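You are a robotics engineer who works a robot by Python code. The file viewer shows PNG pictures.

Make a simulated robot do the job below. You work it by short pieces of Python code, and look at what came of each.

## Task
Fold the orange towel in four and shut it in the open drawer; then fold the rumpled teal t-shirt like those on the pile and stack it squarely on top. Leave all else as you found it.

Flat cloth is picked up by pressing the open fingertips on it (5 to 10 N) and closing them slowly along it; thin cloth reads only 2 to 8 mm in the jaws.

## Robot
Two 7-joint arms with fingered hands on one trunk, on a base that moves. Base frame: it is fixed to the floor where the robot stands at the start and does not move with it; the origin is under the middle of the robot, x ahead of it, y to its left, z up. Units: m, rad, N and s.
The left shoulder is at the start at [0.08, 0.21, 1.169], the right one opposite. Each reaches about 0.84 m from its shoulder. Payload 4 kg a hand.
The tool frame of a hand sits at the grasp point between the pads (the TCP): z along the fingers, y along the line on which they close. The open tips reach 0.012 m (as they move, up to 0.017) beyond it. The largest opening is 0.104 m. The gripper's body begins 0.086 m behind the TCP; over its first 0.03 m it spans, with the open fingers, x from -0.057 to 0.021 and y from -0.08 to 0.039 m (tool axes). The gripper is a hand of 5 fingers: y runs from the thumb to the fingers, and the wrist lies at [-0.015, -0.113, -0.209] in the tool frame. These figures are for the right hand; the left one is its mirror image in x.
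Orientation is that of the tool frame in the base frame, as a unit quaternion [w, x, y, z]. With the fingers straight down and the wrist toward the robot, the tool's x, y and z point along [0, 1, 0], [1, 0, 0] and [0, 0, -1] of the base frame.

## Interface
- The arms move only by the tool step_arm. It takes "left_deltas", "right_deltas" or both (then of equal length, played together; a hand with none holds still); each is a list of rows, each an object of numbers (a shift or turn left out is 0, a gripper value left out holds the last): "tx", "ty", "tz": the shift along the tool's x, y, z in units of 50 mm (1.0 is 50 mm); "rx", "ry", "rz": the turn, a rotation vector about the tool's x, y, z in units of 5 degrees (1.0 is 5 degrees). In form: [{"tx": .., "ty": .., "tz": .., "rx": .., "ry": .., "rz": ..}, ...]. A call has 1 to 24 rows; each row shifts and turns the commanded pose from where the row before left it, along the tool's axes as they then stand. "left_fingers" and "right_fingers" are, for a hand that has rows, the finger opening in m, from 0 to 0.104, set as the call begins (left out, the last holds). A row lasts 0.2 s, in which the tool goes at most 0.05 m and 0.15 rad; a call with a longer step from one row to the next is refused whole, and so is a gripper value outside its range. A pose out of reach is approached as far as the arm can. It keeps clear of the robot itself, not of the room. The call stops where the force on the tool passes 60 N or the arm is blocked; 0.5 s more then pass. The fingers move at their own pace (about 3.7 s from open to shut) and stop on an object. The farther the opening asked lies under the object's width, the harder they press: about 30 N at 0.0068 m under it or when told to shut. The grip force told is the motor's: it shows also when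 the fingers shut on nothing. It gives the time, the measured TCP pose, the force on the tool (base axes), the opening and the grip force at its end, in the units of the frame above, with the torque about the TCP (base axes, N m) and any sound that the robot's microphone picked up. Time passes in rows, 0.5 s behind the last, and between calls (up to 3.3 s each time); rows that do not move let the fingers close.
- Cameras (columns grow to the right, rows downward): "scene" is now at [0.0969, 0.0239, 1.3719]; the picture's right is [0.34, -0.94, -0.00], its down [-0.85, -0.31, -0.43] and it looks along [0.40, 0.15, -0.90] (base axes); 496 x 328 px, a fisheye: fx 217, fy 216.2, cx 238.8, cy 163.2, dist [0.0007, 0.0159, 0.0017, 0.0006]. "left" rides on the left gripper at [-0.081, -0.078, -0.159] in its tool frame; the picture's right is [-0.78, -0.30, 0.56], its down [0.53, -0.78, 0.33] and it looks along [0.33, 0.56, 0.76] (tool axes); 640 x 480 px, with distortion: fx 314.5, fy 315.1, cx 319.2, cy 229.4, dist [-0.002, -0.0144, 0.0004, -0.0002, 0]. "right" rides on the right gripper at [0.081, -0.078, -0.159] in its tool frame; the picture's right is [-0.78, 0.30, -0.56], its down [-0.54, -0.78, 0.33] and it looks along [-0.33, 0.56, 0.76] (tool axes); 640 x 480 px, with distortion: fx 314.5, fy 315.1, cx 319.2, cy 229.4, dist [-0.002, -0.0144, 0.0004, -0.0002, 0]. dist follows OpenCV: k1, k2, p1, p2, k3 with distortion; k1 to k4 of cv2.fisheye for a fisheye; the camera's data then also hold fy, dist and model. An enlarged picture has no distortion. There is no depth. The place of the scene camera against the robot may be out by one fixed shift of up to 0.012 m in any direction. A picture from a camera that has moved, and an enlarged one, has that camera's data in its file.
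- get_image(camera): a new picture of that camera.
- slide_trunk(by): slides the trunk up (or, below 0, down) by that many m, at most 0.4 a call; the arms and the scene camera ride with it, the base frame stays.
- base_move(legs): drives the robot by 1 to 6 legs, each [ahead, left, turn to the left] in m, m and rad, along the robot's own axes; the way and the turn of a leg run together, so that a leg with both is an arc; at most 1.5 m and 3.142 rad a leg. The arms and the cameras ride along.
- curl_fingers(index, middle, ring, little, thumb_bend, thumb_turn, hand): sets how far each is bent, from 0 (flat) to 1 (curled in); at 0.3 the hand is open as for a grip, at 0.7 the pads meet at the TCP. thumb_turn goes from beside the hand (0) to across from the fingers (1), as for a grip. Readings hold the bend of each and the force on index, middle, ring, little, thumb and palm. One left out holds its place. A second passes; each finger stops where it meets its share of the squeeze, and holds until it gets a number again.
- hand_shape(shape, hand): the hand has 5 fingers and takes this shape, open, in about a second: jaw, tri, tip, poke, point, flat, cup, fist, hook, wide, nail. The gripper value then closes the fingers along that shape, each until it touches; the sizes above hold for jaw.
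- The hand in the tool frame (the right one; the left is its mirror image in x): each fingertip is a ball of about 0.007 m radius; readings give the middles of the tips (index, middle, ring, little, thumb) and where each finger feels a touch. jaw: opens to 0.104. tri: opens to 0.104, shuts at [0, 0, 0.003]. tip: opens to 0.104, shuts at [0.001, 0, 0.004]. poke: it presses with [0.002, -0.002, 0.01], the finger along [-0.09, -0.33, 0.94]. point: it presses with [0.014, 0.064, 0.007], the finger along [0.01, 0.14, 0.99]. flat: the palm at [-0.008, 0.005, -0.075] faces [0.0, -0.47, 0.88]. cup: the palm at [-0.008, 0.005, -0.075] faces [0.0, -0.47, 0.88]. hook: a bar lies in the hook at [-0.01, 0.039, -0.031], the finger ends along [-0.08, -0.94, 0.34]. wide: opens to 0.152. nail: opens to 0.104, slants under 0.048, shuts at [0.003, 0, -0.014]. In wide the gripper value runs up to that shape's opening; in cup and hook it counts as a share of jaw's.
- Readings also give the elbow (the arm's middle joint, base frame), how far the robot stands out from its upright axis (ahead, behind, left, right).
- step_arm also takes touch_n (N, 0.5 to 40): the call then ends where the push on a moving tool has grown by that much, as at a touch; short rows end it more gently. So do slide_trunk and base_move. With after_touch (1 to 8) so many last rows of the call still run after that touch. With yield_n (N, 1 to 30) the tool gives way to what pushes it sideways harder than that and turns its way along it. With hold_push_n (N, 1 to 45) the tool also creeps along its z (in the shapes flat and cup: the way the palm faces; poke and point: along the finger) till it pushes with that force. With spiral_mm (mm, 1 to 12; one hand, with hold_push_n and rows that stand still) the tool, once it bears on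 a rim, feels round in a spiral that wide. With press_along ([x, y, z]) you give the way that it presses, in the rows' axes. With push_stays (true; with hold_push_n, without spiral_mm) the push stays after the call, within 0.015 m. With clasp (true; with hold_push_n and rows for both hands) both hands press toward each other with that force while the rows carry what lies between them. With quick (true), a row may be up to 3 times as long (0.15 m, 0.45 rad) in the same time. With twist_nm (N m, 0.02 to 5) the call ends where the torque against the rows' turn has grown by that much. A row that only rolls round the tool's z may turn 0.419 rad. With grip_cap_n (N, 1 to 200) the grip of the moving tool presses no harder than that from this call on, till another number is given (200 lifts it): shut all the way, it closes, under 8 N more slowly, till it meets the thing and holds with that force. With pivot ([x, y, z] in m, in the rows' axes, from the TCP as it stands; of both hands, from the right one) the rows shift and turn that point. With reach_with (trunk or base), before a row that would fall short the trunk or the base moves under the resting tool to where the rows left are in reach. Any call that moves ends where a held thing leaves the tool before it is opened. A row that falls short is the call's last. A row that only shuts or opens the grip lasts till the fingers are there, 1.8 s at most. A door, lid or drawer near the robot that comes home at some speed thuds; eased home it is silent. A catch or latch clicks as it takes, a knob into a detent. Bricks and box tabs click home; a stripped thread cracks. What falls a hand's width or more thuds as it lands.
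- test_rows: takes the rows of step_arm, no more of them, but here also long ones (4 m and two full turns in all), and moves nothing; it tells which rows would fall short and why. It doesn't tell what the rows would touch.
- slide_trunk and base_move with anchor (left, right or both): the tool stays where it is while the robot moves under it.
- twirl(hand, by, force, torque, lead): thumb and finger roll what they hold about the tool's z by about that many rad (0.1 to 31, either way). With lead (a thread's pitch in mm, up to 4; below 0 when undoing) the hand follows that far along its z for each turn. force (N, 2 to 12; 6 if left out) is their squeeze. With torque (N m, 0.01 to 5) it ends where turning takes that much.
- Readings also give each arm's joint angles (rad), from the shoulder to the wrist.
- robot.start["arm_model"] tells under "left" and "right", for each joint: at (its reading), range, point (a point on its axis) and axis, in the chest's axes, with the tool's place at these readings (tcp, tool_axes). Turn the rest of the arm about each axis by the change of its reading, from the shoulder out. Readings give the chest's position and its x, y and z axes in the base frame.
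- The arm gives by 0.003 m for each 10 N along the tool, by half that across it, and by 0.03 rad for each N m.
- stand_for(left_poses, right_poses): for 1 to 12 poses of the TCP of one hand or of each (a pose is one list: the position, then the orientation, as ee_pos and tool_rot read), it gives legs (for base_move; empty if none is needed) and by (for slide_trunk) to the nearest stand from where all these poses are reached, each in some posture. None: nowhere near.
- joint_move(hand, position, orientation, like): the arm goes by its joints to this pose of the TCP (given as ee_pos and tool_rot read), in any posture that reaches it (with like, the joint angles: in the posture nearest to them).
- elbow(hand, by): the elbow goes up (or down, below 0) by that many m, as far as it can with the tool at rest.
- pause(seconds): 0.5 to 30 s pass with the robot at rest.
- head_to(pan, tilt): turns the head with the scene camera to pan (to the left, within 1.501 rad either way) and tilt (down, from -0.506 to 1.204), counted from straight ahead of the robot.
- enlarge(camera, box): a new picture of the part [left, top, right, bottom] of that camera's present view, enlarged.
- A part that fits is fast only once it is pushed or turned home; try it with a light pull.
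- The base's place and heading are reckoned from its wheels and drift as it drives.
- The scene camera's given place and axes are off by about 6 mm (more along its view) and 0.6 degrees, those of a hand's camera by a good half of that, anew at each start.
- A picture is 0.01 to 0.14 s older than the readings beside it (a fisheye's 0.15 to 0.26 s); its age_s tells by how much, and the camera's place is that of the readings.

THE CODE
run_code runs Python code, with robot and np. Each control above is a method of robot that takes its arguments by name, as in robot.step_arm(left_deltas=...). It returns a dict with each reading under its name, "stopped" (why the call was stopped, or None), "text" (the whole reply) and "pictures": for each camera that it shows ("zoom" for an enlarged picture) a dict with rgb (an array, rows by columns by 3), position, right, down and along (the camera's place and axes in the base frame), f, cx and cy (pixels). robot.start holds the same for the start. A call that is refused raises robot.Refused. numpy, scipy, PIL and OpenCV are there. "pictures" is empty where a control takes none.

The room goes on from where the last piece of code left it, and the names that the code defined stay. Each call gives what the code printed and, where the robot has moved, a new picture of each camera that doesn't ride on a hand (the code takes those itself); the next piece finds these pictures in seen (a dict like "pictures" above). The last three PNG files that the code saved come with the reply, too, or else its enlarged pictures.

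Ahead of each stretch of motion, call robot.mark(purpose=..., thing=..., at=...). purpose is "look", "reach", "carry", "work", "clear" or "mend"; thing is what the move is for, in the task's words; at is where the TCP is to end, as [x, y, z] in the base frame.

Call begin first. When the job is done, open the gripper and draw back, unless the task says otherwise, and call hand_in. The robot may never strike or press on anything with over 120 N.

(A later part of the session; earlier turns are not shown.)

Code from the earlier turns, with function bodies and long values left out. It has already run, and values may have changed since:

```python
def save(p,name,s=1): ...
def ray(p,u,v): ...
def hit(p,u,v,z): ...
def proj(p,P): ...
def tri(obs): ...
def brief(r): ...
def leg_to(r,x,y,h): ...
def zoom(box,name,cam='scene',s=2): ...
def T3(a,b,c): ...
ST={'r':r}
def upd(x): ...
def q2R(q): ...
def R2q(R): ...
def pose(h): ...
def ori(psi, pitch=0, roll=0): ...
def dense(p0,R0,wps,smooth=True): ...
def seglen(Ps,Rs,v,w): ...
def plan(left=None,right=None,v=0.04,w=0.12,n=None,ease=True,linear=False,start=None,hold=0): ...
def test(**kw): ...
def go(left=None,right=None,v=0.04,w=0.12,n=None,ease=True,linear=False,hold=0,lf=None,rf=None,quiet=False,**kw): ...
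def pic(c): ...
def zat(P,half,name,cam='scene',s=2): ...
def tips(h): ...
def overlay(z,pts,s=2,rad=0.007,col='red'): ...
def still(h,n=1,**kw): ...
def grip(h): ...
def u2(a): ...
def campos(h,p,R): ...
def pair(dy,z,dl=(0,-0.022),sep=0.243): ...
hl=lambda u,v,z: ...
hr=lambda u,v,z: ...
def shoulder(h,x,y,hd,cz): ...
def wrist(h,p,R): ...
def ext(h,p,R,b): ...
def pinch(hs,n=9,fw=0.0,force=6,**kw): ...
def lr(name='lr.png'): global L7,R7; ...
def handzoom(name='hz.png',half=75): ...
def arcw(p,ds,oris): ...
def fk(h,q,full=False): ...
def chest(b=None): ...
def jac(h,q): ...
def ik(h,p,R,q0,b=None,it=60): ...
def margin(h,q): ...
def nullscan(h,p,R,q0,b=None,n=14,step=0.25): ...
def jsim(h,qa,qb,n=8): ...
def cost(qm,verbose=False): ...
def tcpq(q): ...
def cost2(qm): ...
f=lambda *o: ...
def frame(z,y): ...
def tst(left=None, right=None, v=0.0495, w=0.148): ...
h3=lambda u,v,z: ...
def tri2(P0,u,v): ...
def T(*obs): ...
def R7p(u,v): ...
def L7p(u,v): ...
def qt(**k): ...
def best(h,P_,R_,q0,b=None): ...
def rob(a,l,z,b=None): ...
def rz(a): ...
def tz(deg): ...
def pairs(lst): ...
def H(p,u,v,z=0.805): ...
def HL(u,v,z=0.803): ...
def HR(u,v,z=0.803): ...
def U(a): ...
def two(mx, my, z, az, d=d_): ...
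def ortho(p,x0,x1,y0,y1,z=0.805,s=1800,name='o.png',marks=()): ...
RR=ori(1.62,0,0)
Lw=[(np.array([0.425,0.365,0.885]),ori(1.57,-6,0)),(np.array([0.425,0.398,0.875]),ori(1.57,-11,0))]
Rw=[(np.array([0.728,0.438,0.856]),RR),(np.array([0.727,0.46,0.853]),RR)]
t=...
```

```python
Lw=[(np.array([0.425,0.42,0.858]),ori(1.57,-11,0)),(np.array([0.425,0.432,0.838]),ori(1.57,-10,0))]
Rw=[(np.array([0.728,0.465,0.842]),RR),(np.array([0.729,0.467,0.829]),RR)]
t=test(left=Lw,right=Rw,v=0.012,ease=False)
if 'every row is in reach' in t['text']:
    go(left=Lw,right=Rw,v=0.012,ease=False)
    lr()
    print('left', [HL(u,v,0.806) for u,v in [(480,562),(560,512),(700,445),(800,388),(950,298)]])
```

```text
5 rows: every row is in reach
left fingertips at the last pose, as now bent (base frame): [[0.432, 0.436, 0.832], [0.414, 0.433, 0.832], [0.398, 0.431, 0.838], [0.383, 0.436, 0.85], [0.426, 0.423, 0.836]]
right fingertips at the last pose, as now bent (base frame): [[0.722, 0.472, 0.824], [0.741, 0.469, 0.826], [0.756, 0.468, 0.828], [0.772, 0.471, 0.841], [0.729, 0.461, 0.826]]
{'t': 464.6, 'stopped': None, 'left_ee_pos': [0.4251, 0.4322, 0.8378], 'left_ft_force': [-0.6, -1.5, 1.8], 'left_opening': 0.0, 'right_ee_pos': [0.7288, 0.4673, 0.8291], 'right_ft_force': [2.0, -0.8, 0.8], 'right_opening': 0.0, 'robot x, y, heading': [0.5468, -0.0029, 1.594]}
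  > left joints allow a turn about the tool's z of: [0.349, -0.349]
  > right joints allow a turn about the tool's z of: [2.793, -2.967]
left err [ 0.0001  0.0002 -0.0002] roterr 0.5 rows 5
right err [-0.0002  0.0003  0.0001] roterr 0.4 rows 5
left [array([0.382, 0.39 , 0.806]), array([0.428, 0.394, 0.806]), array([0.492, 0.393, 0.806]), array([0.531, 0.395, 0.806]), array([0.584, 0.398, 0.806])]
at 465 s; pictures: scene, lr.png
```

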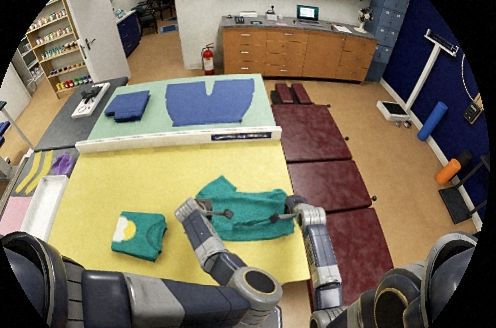

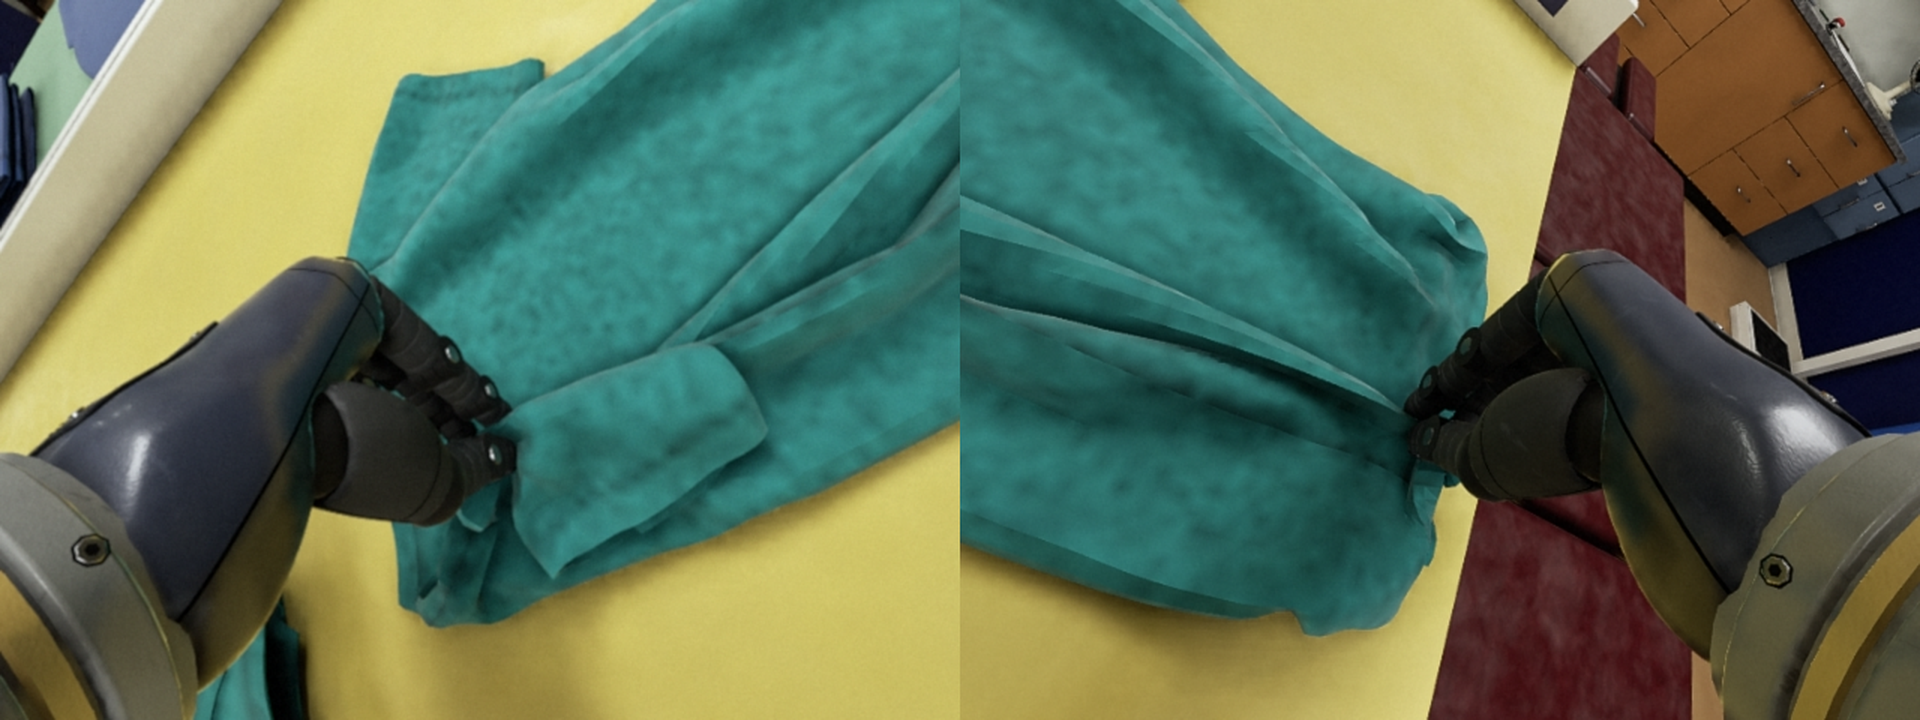

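```python
print('left', [HL(u,v,0.808) for u,v in [(400,603),(435,628),(500,622),(560,592),(700,543),(800,502),(950,428)]])
print('right',[HR(u,v,0.808) for u,v in [(965,553),(1100,594),(1200,620),(1290,614),(1310,636),(1385,622),(1425,570)]])
print(ST['r']['left_joint angles'],ST['r']['left_elbow'])
a=zat([0.70,0.59,0.81],55,'a2.png','right')
b=zat([0.40,0.61,0.81],85,'a1.png','left')
```

```text
left [array([0.332, 0.389, 0.808]), array([0.347, 0.373, 0.808]), array([0.382, 0.365, 0.808]), array([0.414, 0.367, 0.808]), array([0.473, 0.363, 0.808]), array([0.51 , 0.363, 0.808]), array([0.559, 0.364, 0.808])]
right [array([0.625, 0.371, 0.808]), array([0.659, 0.375, 0.808]), array([0.688, 0.379, 0.808]), array([0.714, 0.39 , 0.808]), array([0.724, 0.387, 0.808]), array([0.749, 0.401, 0.808]), array([0.758, 0.424, 0.808])]
[1.859, -0.864, -1.061, 1.429, -0.483, -0.719, -0.775] [0.565, 0.131, 1.191]
at 465 s; pictures: a2.png, a1.png
```

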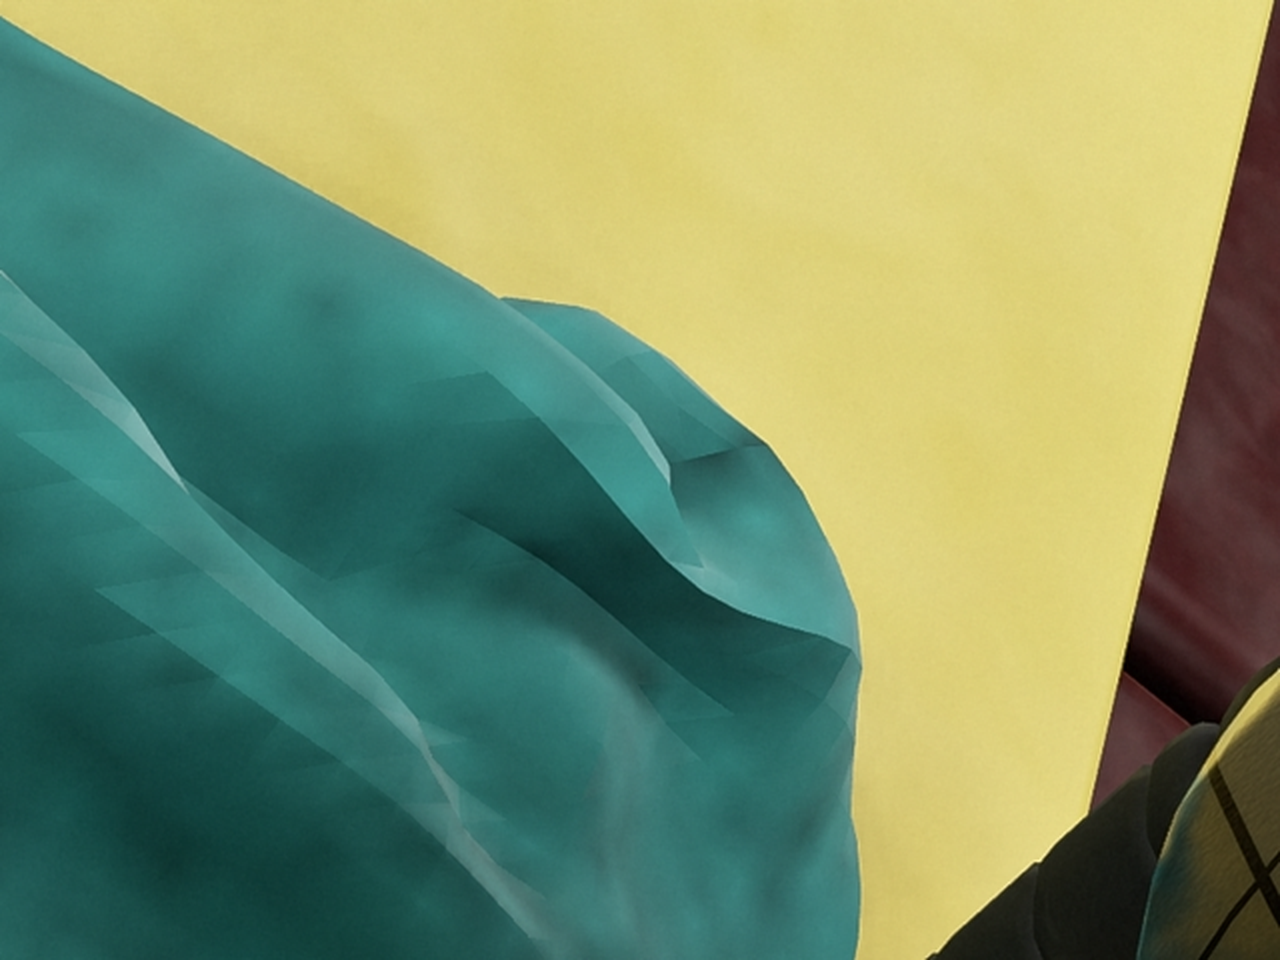

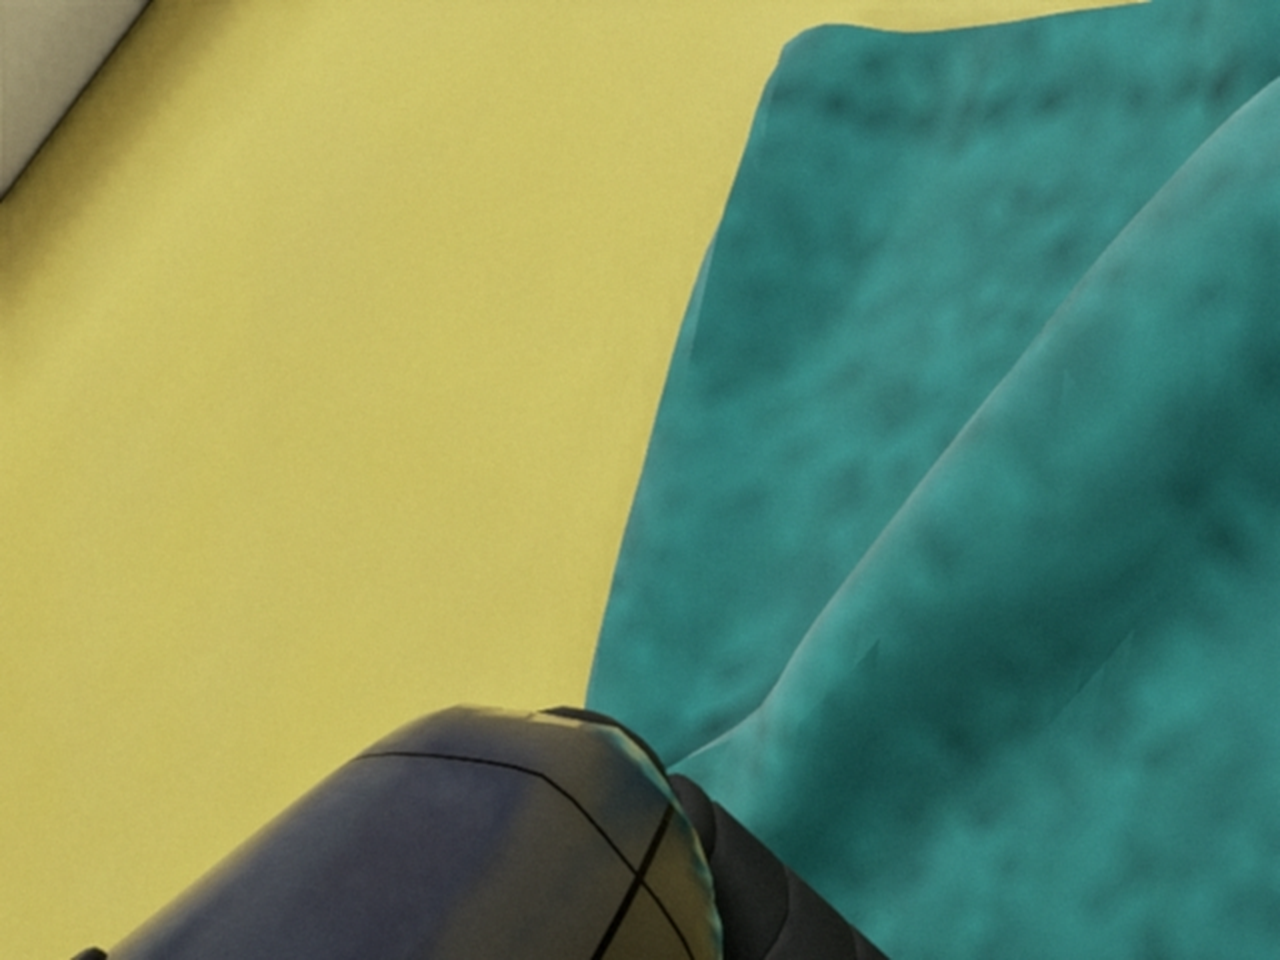

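```python
pl,Rl=pose('left');pr,Rr=pose('right')
Lw=[(pl+[0,0.002,0.04],ori(1.57,-5,0)),(np.array([0.415,0.445,0.96]),ori(1.57,8,0))]
Rw=[(pr+[0,0.002,0.04],Rr),(np.array([0.715,0.53,0.91]),ori(1.6,3,0)),(np.array([0.70,0.59,0.885]),ori(1.6,3,0))]
t=test(left=Lw,right=Rw,v=0.03)
if 'every row is in reach' in t['text']:
    robot.mark(purpose='clear',thing='teal t-shirt (near flap)',at=[0.415,0.445,0.96])
    still(['left','right'],2,left_fingers=0.02,right_fingers=0.02)
    go(left=Lw,right=Rw,v=0.03,lf=0.036,rf=0.03)
    lr(); Zs=zat([0.56,0.46,0.8],75,'z.png')
    print(ST['r']['left_joint angles'],ST['r']['right_joint angles'])
```

```text
8 rows: every row is in reach
left fingertips at the last pose, as now bent (base frame): [[0.422, 0.45, 0.955], [0.404, 0.447, 0.955], [0.388, 0.443, 0.959], [0.373, 0.445, 0.973], [0.416, 0.436, 0.955]]
right fingertips at the last pose, as now bent (base frame): [[0.693, 0.595, 0.88], [0.712, 0.591, 0.882], [0.727, 0.59, 0.884], [0.743, 0.592, 0.897], [0.7, 0.584, 0.882]]
{'t': 466.2, 'stopped': None, 'left_ee_pos': [0.4245, 0.4321, 0.8374], 'left_ft_force': [-0.7, -1.7, 1.7], 'left_opening': 0.0184, 'right_ee_pos': [0.7289, 0.467, 0.8291], 'right_ft_force': [2.0, -0.8, 0.6], 'right_opening': 0.0196, 'robot x, y, heading': [0.5468, -0.0029, 1.594]}
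  > left joints allow a turn about the tool's z of: [0.349, -0.349]
  > right joints allow a turn about the tool's z of: [2.793, -2.967]
{'t': 468.4, 'stopped': None, 'left_ee_pos': [0.4147, 0.4441, 0.9604], 'left_ft_force': [-1.4, -1.2, -2.7], 'left_opening': 0.0352, 'right_ee_pos': [0.6999, 0.5902, 0.8849], 'right_ft_force': [0.7, -2.4, 0.8], 'right_opening': 0.0285, 'robot x, y, heading': [0.5468, -0.0029, 1.594]}
  > left joints allow a turn about the tool's z of: [0.873, -0.524]
  > right joints allow a turn about the tool's z of: [1.745, -1.571]
left err [-0.0003 -0.0009  0.0004] roterr 0.3 rows 8
right err [-0.0001  0.0002 -0.0001] roterr 0.1 rows 8
[1.487, -0.791, -1.065, 1.868, -0.166, -0.799, -0.75] [-0.056, 0.333, -0.028, 1.175, -0.059, -0.81, 0.108]
at 468 s; pictures: scene, lr.png, z.png
```

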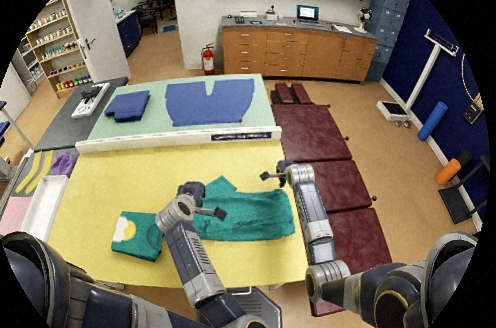

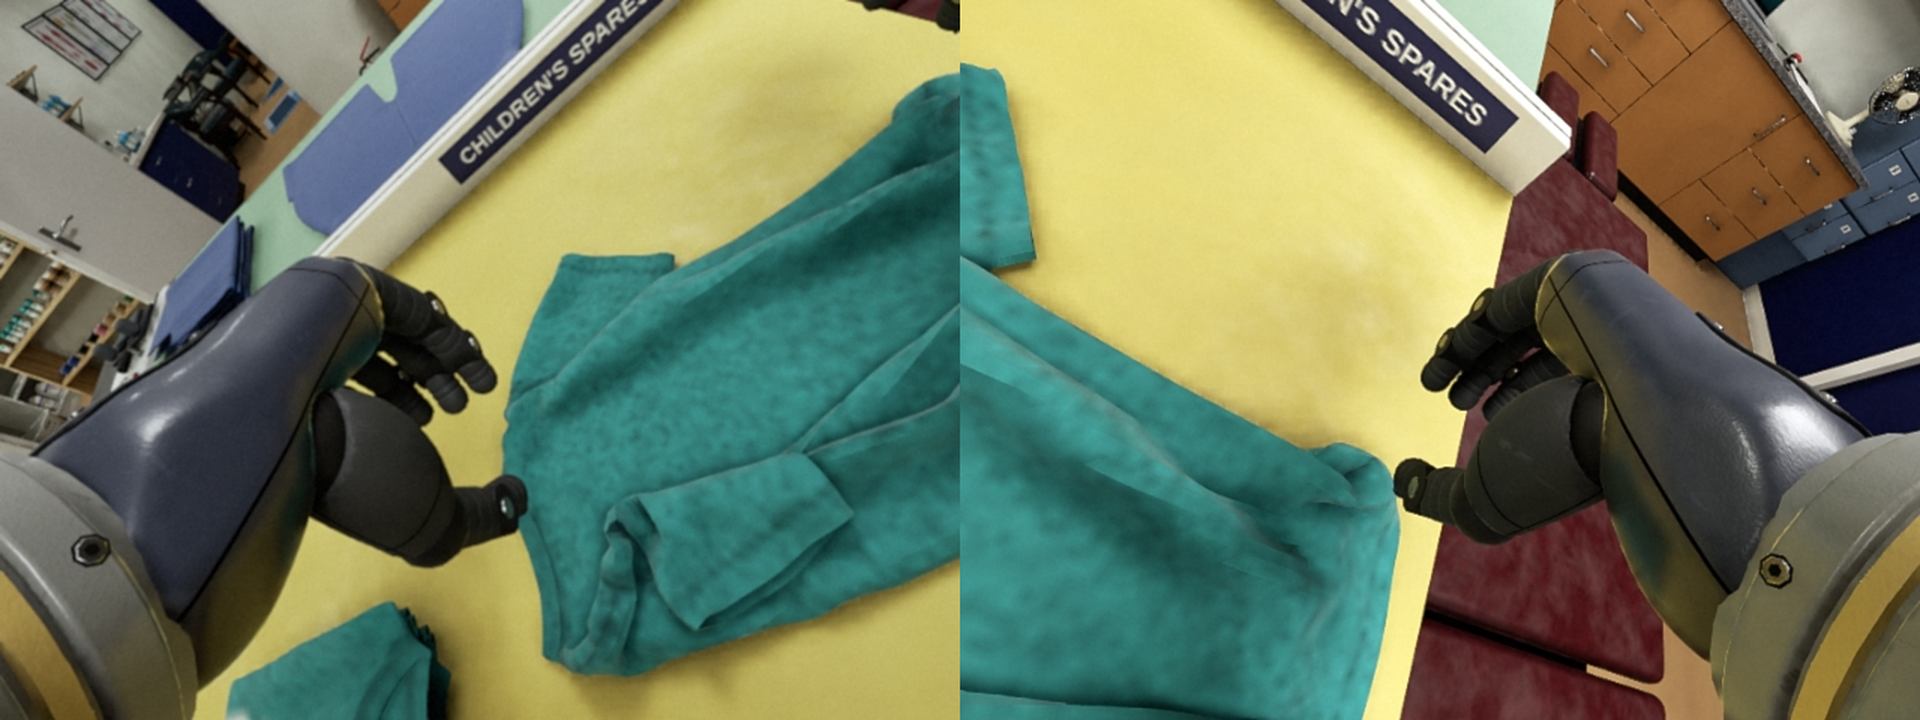

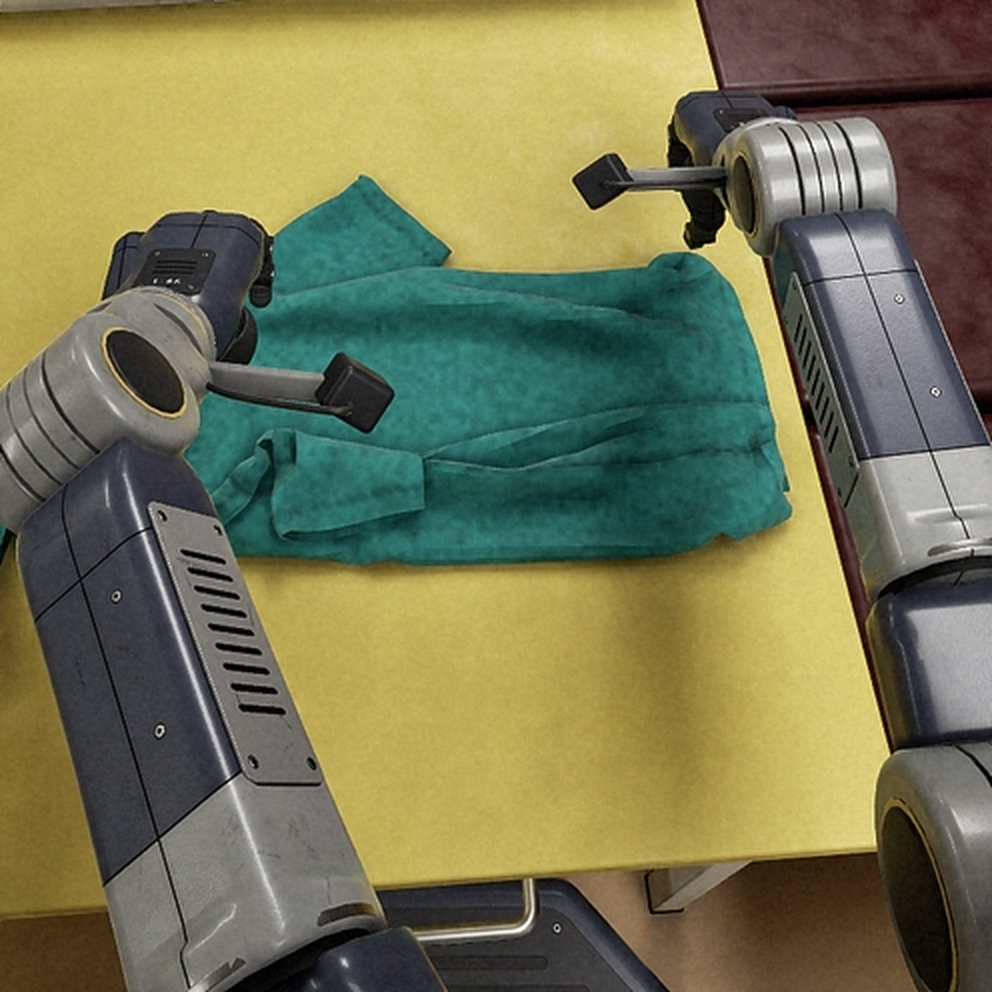

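```python
print('sleeve top edge',[HL(u,v,0.806) for u,v in [(565,256),(545,292),(527,335),(512,380),(505,412)]])
print('lobe',[HR(u,v,0.808) for u,v in [(1318,448),(1340,444),(1375,455),(1390,475),(1398,510),(1395,560)]])
print('far edge',[HR(u,v,0.815) for u,v in [(1000,280),(1100,335),(1200,388),(1300,442)]])
Rp=ori(1.62,3,0)
t=test(left=[(np.array([0.412,0.56,0.93]),Rp),(np.array([0.412,0.628,0.85]),Rp),(np.array([0.412,0.628,0.815]),Rp)])
for P in ([0.412,0.60,0.93],[0.412,0.628,0.815]):
    print(ik('left',P,Rp,[-0.15,0.4,0,1.3,0,-0.9,0]))
for P,pt in (([0.412,0.54,0.90],20),([0.415,0.46,0.85],35)):
    print(ik('left',P,ori(1.6,pt,0),[-0.15,0.2,0,1.3,0,-0.5,0]))
c=zat([0.70,0.59,0.81],50,'a2.png','right')
```

```text
sleeve top edge [array([0.459, 0.666, 0.806]), array([0.428, 0.643, 0.806]), array([0.397, 0.612, 0.806]), array([0.37 , 0.58 , 0.806]), array([0.355, 0.555, 0.806])]
lobe [array([0.679, 0.589, 0.808]), array([0.689, 0.597, 0.808]), array([0.709, 0.602, 0.808]), array([0.722, 0.596, 0.808]), array([0.733, 0.582, 0.808]), array([0.741, 0.559, 0.808])]
far edge [array([0.532, 0.581, 0.815]), array([0.572, 0.582, 0.815]), array([0.616, 0.584, 0.815]), array([0.668, 0.585, 0.815])]
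8 rows: every row is in reach
left fingertips at the last pose, as now bent (base frame): [[0.418, 0.654, 0.813], [0.401, 0.654, 0.813], [0.384, 0.654, 0.817], [0.369, 0.653, 0.829], [0.414, 0.603, 0.811]]
(array([-0.20588961,  0.42689479,  0.02598496,  1.19859934, -0.1722327 ,
       -0.94350583,  0.25322898]), np.float64(4.108494028991309e-07), array([0.35707495, 0.18027216, 1.09680584]))
(array([-0.19871985,  0.58156891,  0.05368304,  0.58991768, -0.28829975,
       -0.49517462,  0.37257226]), np.float64(5.285039979517648e-06), array([0.36410796, 0.22179045, 1.11649221]))
(array([-0.30108675,  0.04209364,  0.05492681,  1.39674269, -0.44791714,
       -0.50008508,  0.5352113 ]), np.float64(6.236880256272583e-08), array([0.33668091, 0.06870681, 1.07762808]))
(array([ 1.01581308, -0.43564751, -0.73275395,  1.26566761, -0.73688272,
        0.3139893 ,  0.33123006]), np.float64(5.993902810864496e-07), array([ 0.45180152, -0.00613317,  1.11245044]))
at 468 s; pictures: scene, a2.png
```

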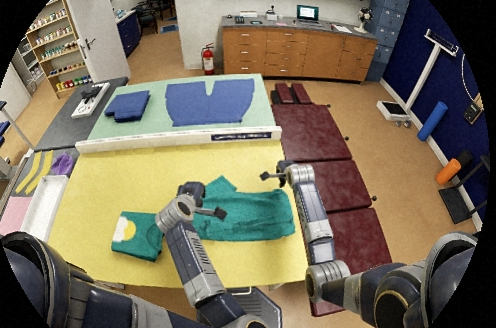

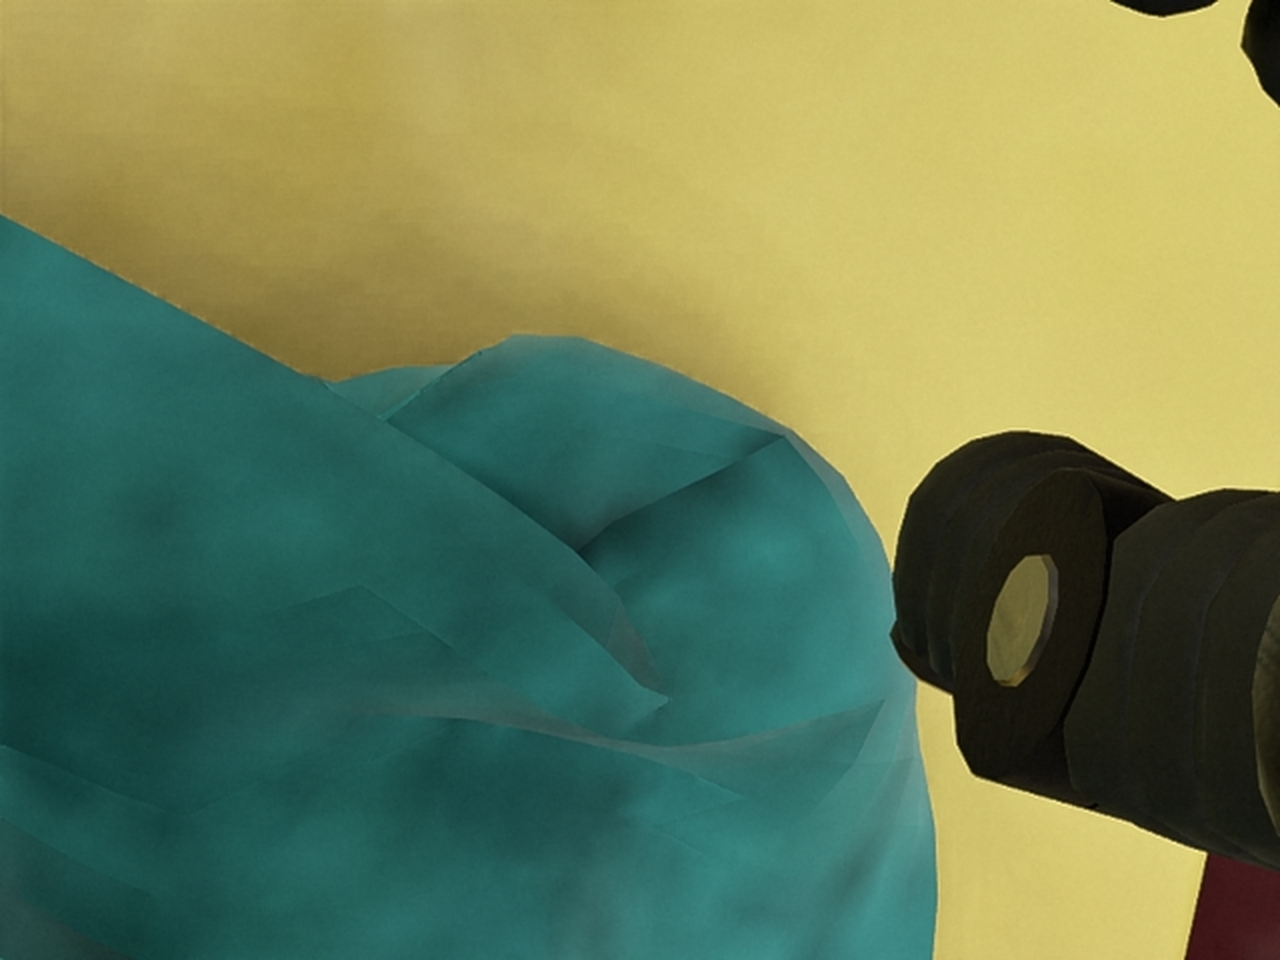

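```python
q0=np.array(ST['r']['left_joint angles']); Pt=np.array([0.412,0.61,0.93])
q1,e,el=ik('left',Pt,Rp,[-0.15,0.4,0,1.3,0,-0.9,0]); print(q1.round(2))
cp,cR=chest()
for s in np.linspace(0,1,9):
    P_,R_,pts,J=jac('left',q0+(q1-q0)*s); print(round(s,2),(cp+cR@P_).round(3),(cR@R_)[:,2].round(2),(cp+cR@pts[3]).round(2))
```

```text
[-0.2   0.46  0.03  1.15 -0.17 -0.93  0.25]
0.0 [0.415 0.443 0.961] [ 0.    0.14 -0.99] [0.56 0.05 1.17]
0.12 [0.411 0.396 0.896] [-0.03 -0.   -1.  ] [0.51 0.01 1.14]
0.25 [0.382 0.367 0.851] [-0.1  -0.1  -0.99] [ 0.46 -0.01  1.12]
0.38 [0.341 0.365 0.826] [-0.16 -0.15 -0.98] [ 0.41 -0.    1.1 ]
0.5 [0.305 0.39  0.82 ] [-0.21 -0.15 -0.96] [0.37 0.02 1.09]
0.62 [0.288 0.438 0.83 ] [-0.23 -0.12 -0.97] [0.34 0.05 1.08]
0.75 [0.297 0.498 0.854] [-0.2  -0.07 -0.98] [0.33 0.1  1.08]
0.88 [0.339 0.56  0.889] [-0.13 -0.   -0.99] [0.33 0.15 1.09]
1.0 [0.412 0.61  0.93 ] [-0.    0.05 -1.  ] [0.36 0.19 1.1 ]
at 468 s; pictures: none, as the robot has not moved
```

```python
robot.mark(purpose='reach',thing='teal t-shirt (far sleeve and hem corner)',at=[0.412,0.616,0.815])
x=upd(robot.elbow(hand='left',by=-0.12)); brief(x); print(x['left_joint angles'],x['left_elbow'])
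Lg=np.array([0.412,0.616,0.812]); Rg=np.array([0.703,0.594,0.812])
RLf=ori(1.68,0,0); RRf=ori(1.55,0,0)
Lw=[(np.array([0.413,0.55,0.92]),ori(1.63,4,0)),(Lg+[0,0,0.035],RLf)]
Rw=[(Rg+[0,0,0.035],RRf)]
t=test(left=Lw+[(Lg,RLf),(np.array([0.412,0.60,0.86]),ori(1.66,10,0)),(np.array([0.412,0.54,0.895]),ori(1.62,22,0)),(np.array([0.415,0.46,0.85]),ori(1.6,35,0))],
       right=[(Rg+[0,0,0.05],RRf),(Rg+[0,0,0.035],RRf),(Rg,RRf),(np.array([0.706,0.59,0.85]),ori(1.55,10,0)),(np.array([0.71,0.55,0.875]),ori(1.55,22,0)),(np.array([0.713,0.49,0.84]),ori(1.55,35,0))])
```

```text
{'t': 470.2, 'stopped': None, 'left_ee_pos': [0.4145, 0.4447, 0.9597], 'left_ft_force': [0.5, -0.9, -1.8], 'left_opening': 0.0352, 'right_ee_pos': [0.6995, 0.5903, 0.8849], 'right_ft_force': [0.4, -3.1, -0.3], 'right_opening': 0.0285, 'robot x, y, heading': [0.5468, -0.0029, 1.594]}
  > left hand out of reach, approached as far as the arm can: row 1
[0.684, -0.209, -0.833, 1.864, -0.227, -0.937, 0.106] [0.375, 0.008, 1.088]
14 rows: every row is in reach
left fingertips at the last pose, as now bent (base frame): [[0.421, 0.483, 0.862], [0.404, 0.483, 0.862], [0.387, 0.481, 0.866], [0.372, 0.474, 0.876], [0.416, 0.441, 0.833]]
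right fingertips at the last pose, as now bent (base frame): [[0.708, 0.51, 0.849], [0.725, 0.51, 0.849], [0.741, 0.508, 0.853], [0.756, 0.501, 0.863], [0.713, 0.473, 0.824]]
at 470 s; pictures: scene
```

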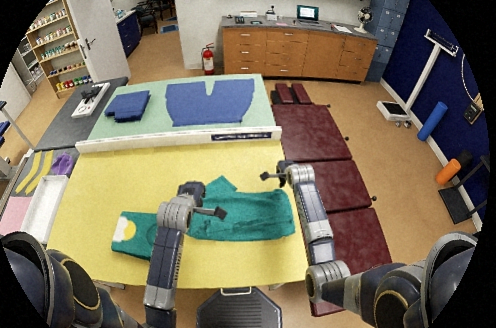

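```python
Lg=np.array([0.419,0.619,0.812]); Rg=np.array([0.709,0.597,0.812])
RLf=ori(1.8,0,0); RRf=ori(1.5,0,0)
Lw=[(np.array([0.416,0.55,0.92]),ori(1.7,4,0)),(Lg+[0,0,0.03],RLf)]
Rw=[(Rg+[0,0,0.03],RRf)]
t=test(left=Lw+[(Lg,RLf),(np.array([0.419,0.60,0.86]),ori(1.75,10,0)),(np.array([0.419,0.54,0.895]),ori(1.6,22,0)),(np.array([0.42,0.46,0.85]),ori(1.45,35,0))],
       right=[(Rg+[0,0,0.05],RRf),(Rg+[0,0,0.03],RRf),(Rg,RRf),(np.array([0.71,0.59,0.85]),ori(1.55,10,0)),(np.array([0.712,0.55,0.875]),ori(1.55,22,0)),(np.array([0.715,0.49,0.84]),ori(1.6,35,0))])
if 'every row is in reach' in t['text']:
    go(left=Lw,right=Rw,v=0.035,lf=0.03,rf=0.02)
    print(ST['r']['left_joint angles'],ST['r']['right_joint angles'],ST['r']['left_elbow'])
    lr(); a,b=handzoom(half=90)
```

```text
14 rows: every row is in reach
left fingertips at the last pose, as now bent (base frame): [[0.429, 0.482, 0.862], [0.412, 0.484, 0.862], [0.395, 0.485, 0.866], [0.38, 0.48, 0.876], [0.418, 0.441, 0.833]]
right fingertips at the last pose, as now bent (base frame): [[0.709, 0.51, 0.849], [0.726, 0.51, 0.849], [0.742, 0.509, 0.853], [0.757, 0.504, 0.863], [0.716, 0.473, 0.824]]
{'t': 472.9, 'stopped': None, 'left_ee_pos': [0.4193, 0.6198, 0.8432], 'left_ft_force': [-1.1, -1.2, 1.6], 'left_opening': 0.029, 'right_ee_pos': [0.7095, 0.5971, 0.8416], 'right_ft_force': [-2.0, -0.4, 1.6], 'right_opening': 0.0193, 'robot x, y, heading': [0.5468, -0.0029, 1.594]}
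  > left joints allow a turn about the tool's z of: [1.222, -0.698]
  > right joints allow a turn about the tool's z of: [1.222, -1.396]
left err [0.0003 0.0008 0.0012] roterr 0.4 rows 8
right err [ 0.0005  0.0001 -0.0004] roterr 0.0 rows 8
[0.106, 0.649, -0.859, 0.745, -0.059, -0.791, 0.977] [-0.072, 0.398, -0.005, 0.967, -0.154, -0.73, 0.257] [0.299, 0.243, 1.132]
at 473 s; pictures: scene, lr.png, hz.png
```

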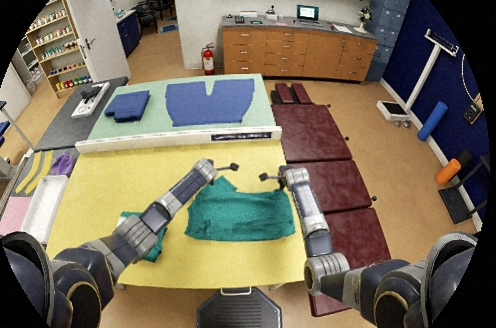

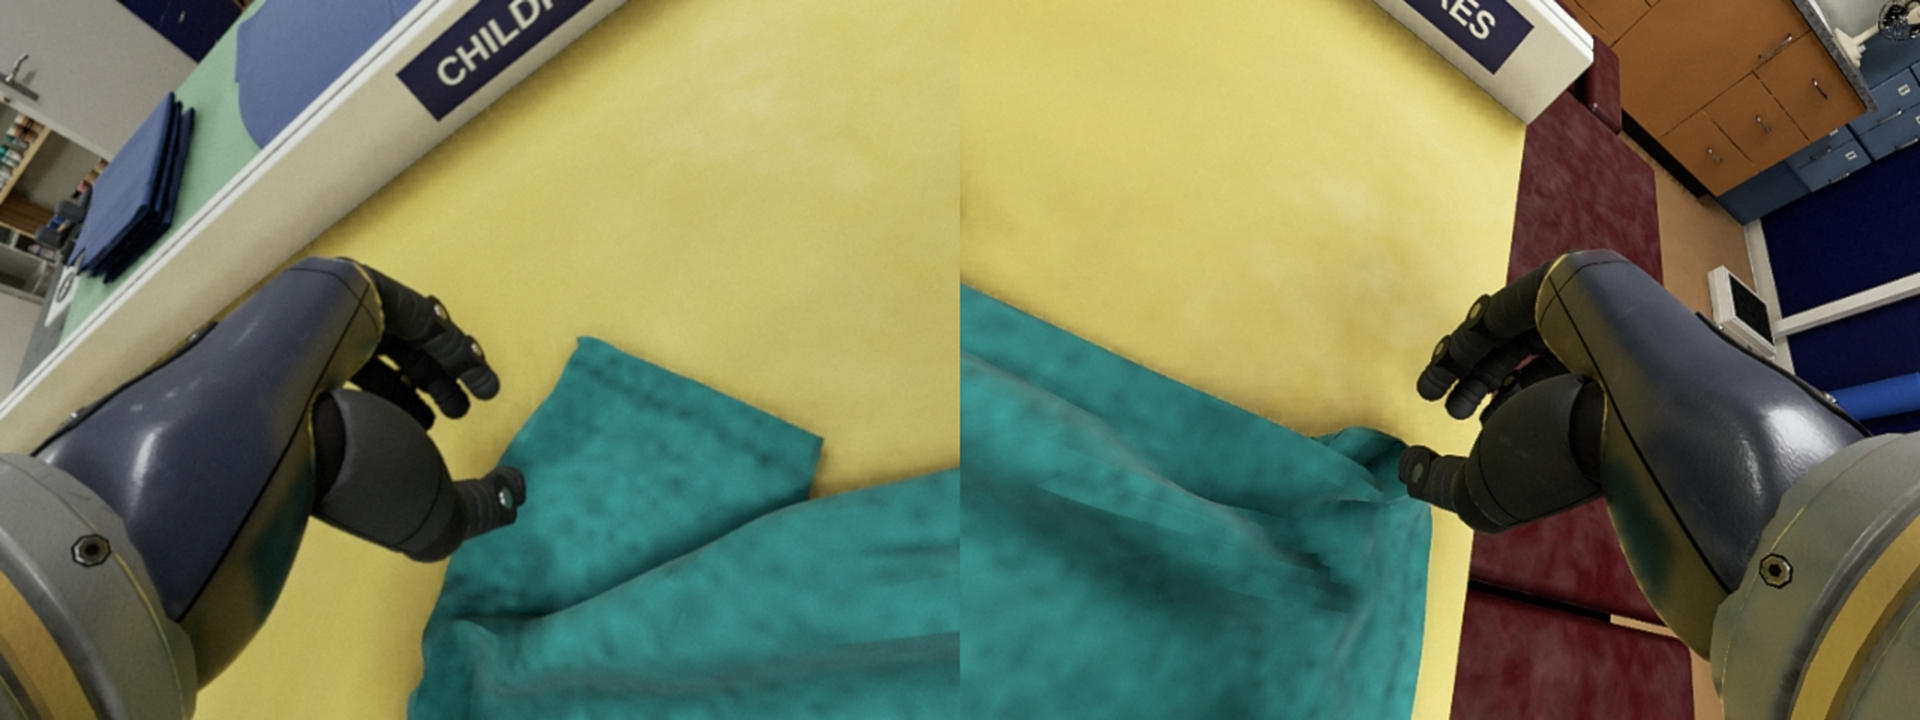

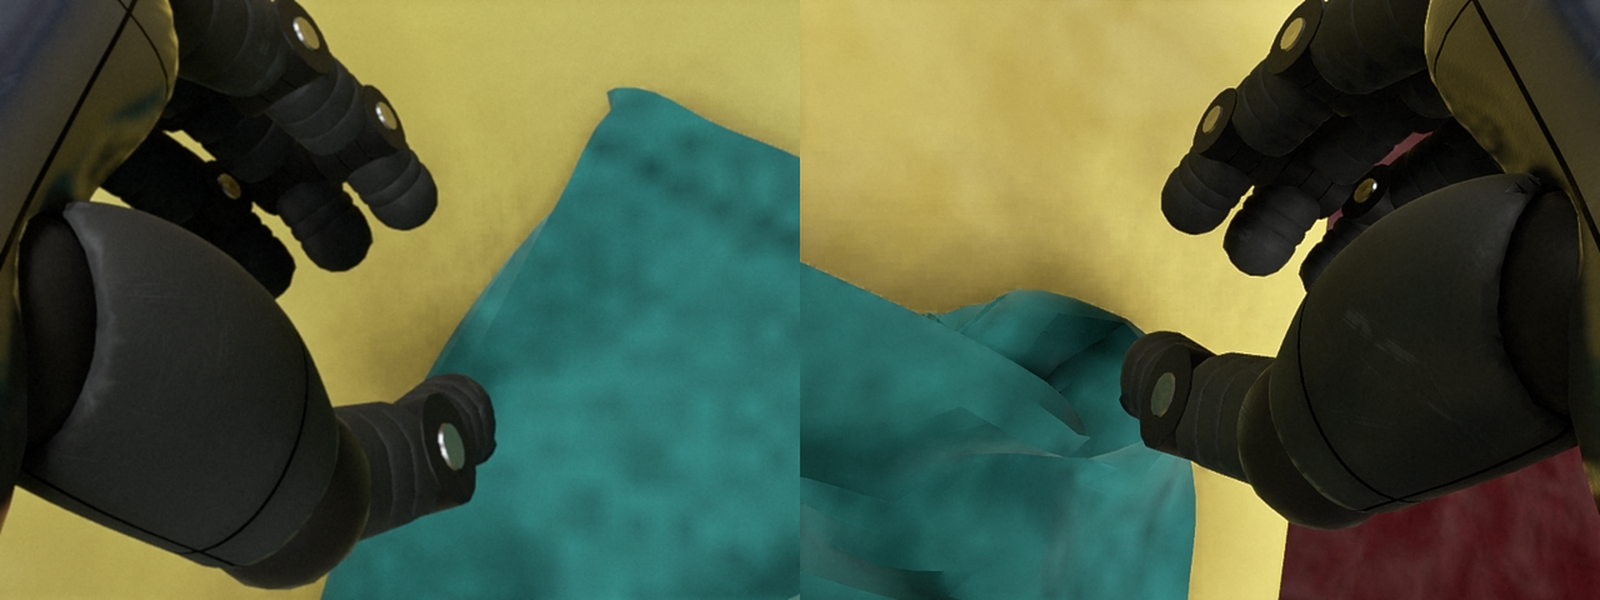

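```python
Zs=zat([0.56,0.46,0.8],75,'z.png'); ortho(Zs,0.22,0.86,0.2,0.76,z=0.81)
print('edge',[HL(u,v,0.806) for u,v in [(580,338),(545,400),(515,440),(450,560),(432,615)]])
print('lobe',[HR(u,v,0.81) for u,v in [(1315,437),(1355,428),(1400,440),(1430,510)]])
go(left=[(Lg+[0,0,0.011],RLf)],right=[(Rg+[0,0,0.011],RRf)],v=0.012,ease=False,quiet=True)
go(left=[(Lg,RLf)],right=[(Rg,RRf)],v=0.006,ease=False,touch_n=5,quiet=True)
still(['left','right'],2,hold_push_n=6)
a,b=handzoom('hz0.png',half=80)
```

```text
edge [array([0.456, 0.664, 0.806]), array([0.433, 0.64 , 0.806]), array([0.413, 0.625, 0.806]), array([0.37 , 0.578, 0.806]), array([0.357, 0.557, 0.806])]
lobe [array([0.673, 0.585, 0.81 ]), array([0.688, 0.595, 0.81 ]), array([0.71, 0.6 , 0.81]), array([0.735, 0.576, 0.81 ])]
{'t': 476.0, 'stopped': None, 'left_ee_pos': [0.4199, 0.6195, 0.8123], 'left_ft_force': [-0.9, -1.2, 6.9], 'left_opening': 0.0278, 'right_ee_pos': [0.7086, 0.5973, 0.8129], 'right_ft_force': [-1.6, -2.2, 5.3], 'right_opening': 0.0207, 'robot x, y, heading': [0.5468, -0.0029, 1.594]}
  > left joints allow a turn about the tool's z of: [0.349, -0.524]
  > right joints allow a turn about the tool's z of: [1.047, -1.222]
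at 476 s; pictures: scene, z.png, o.png, hz0.png
```

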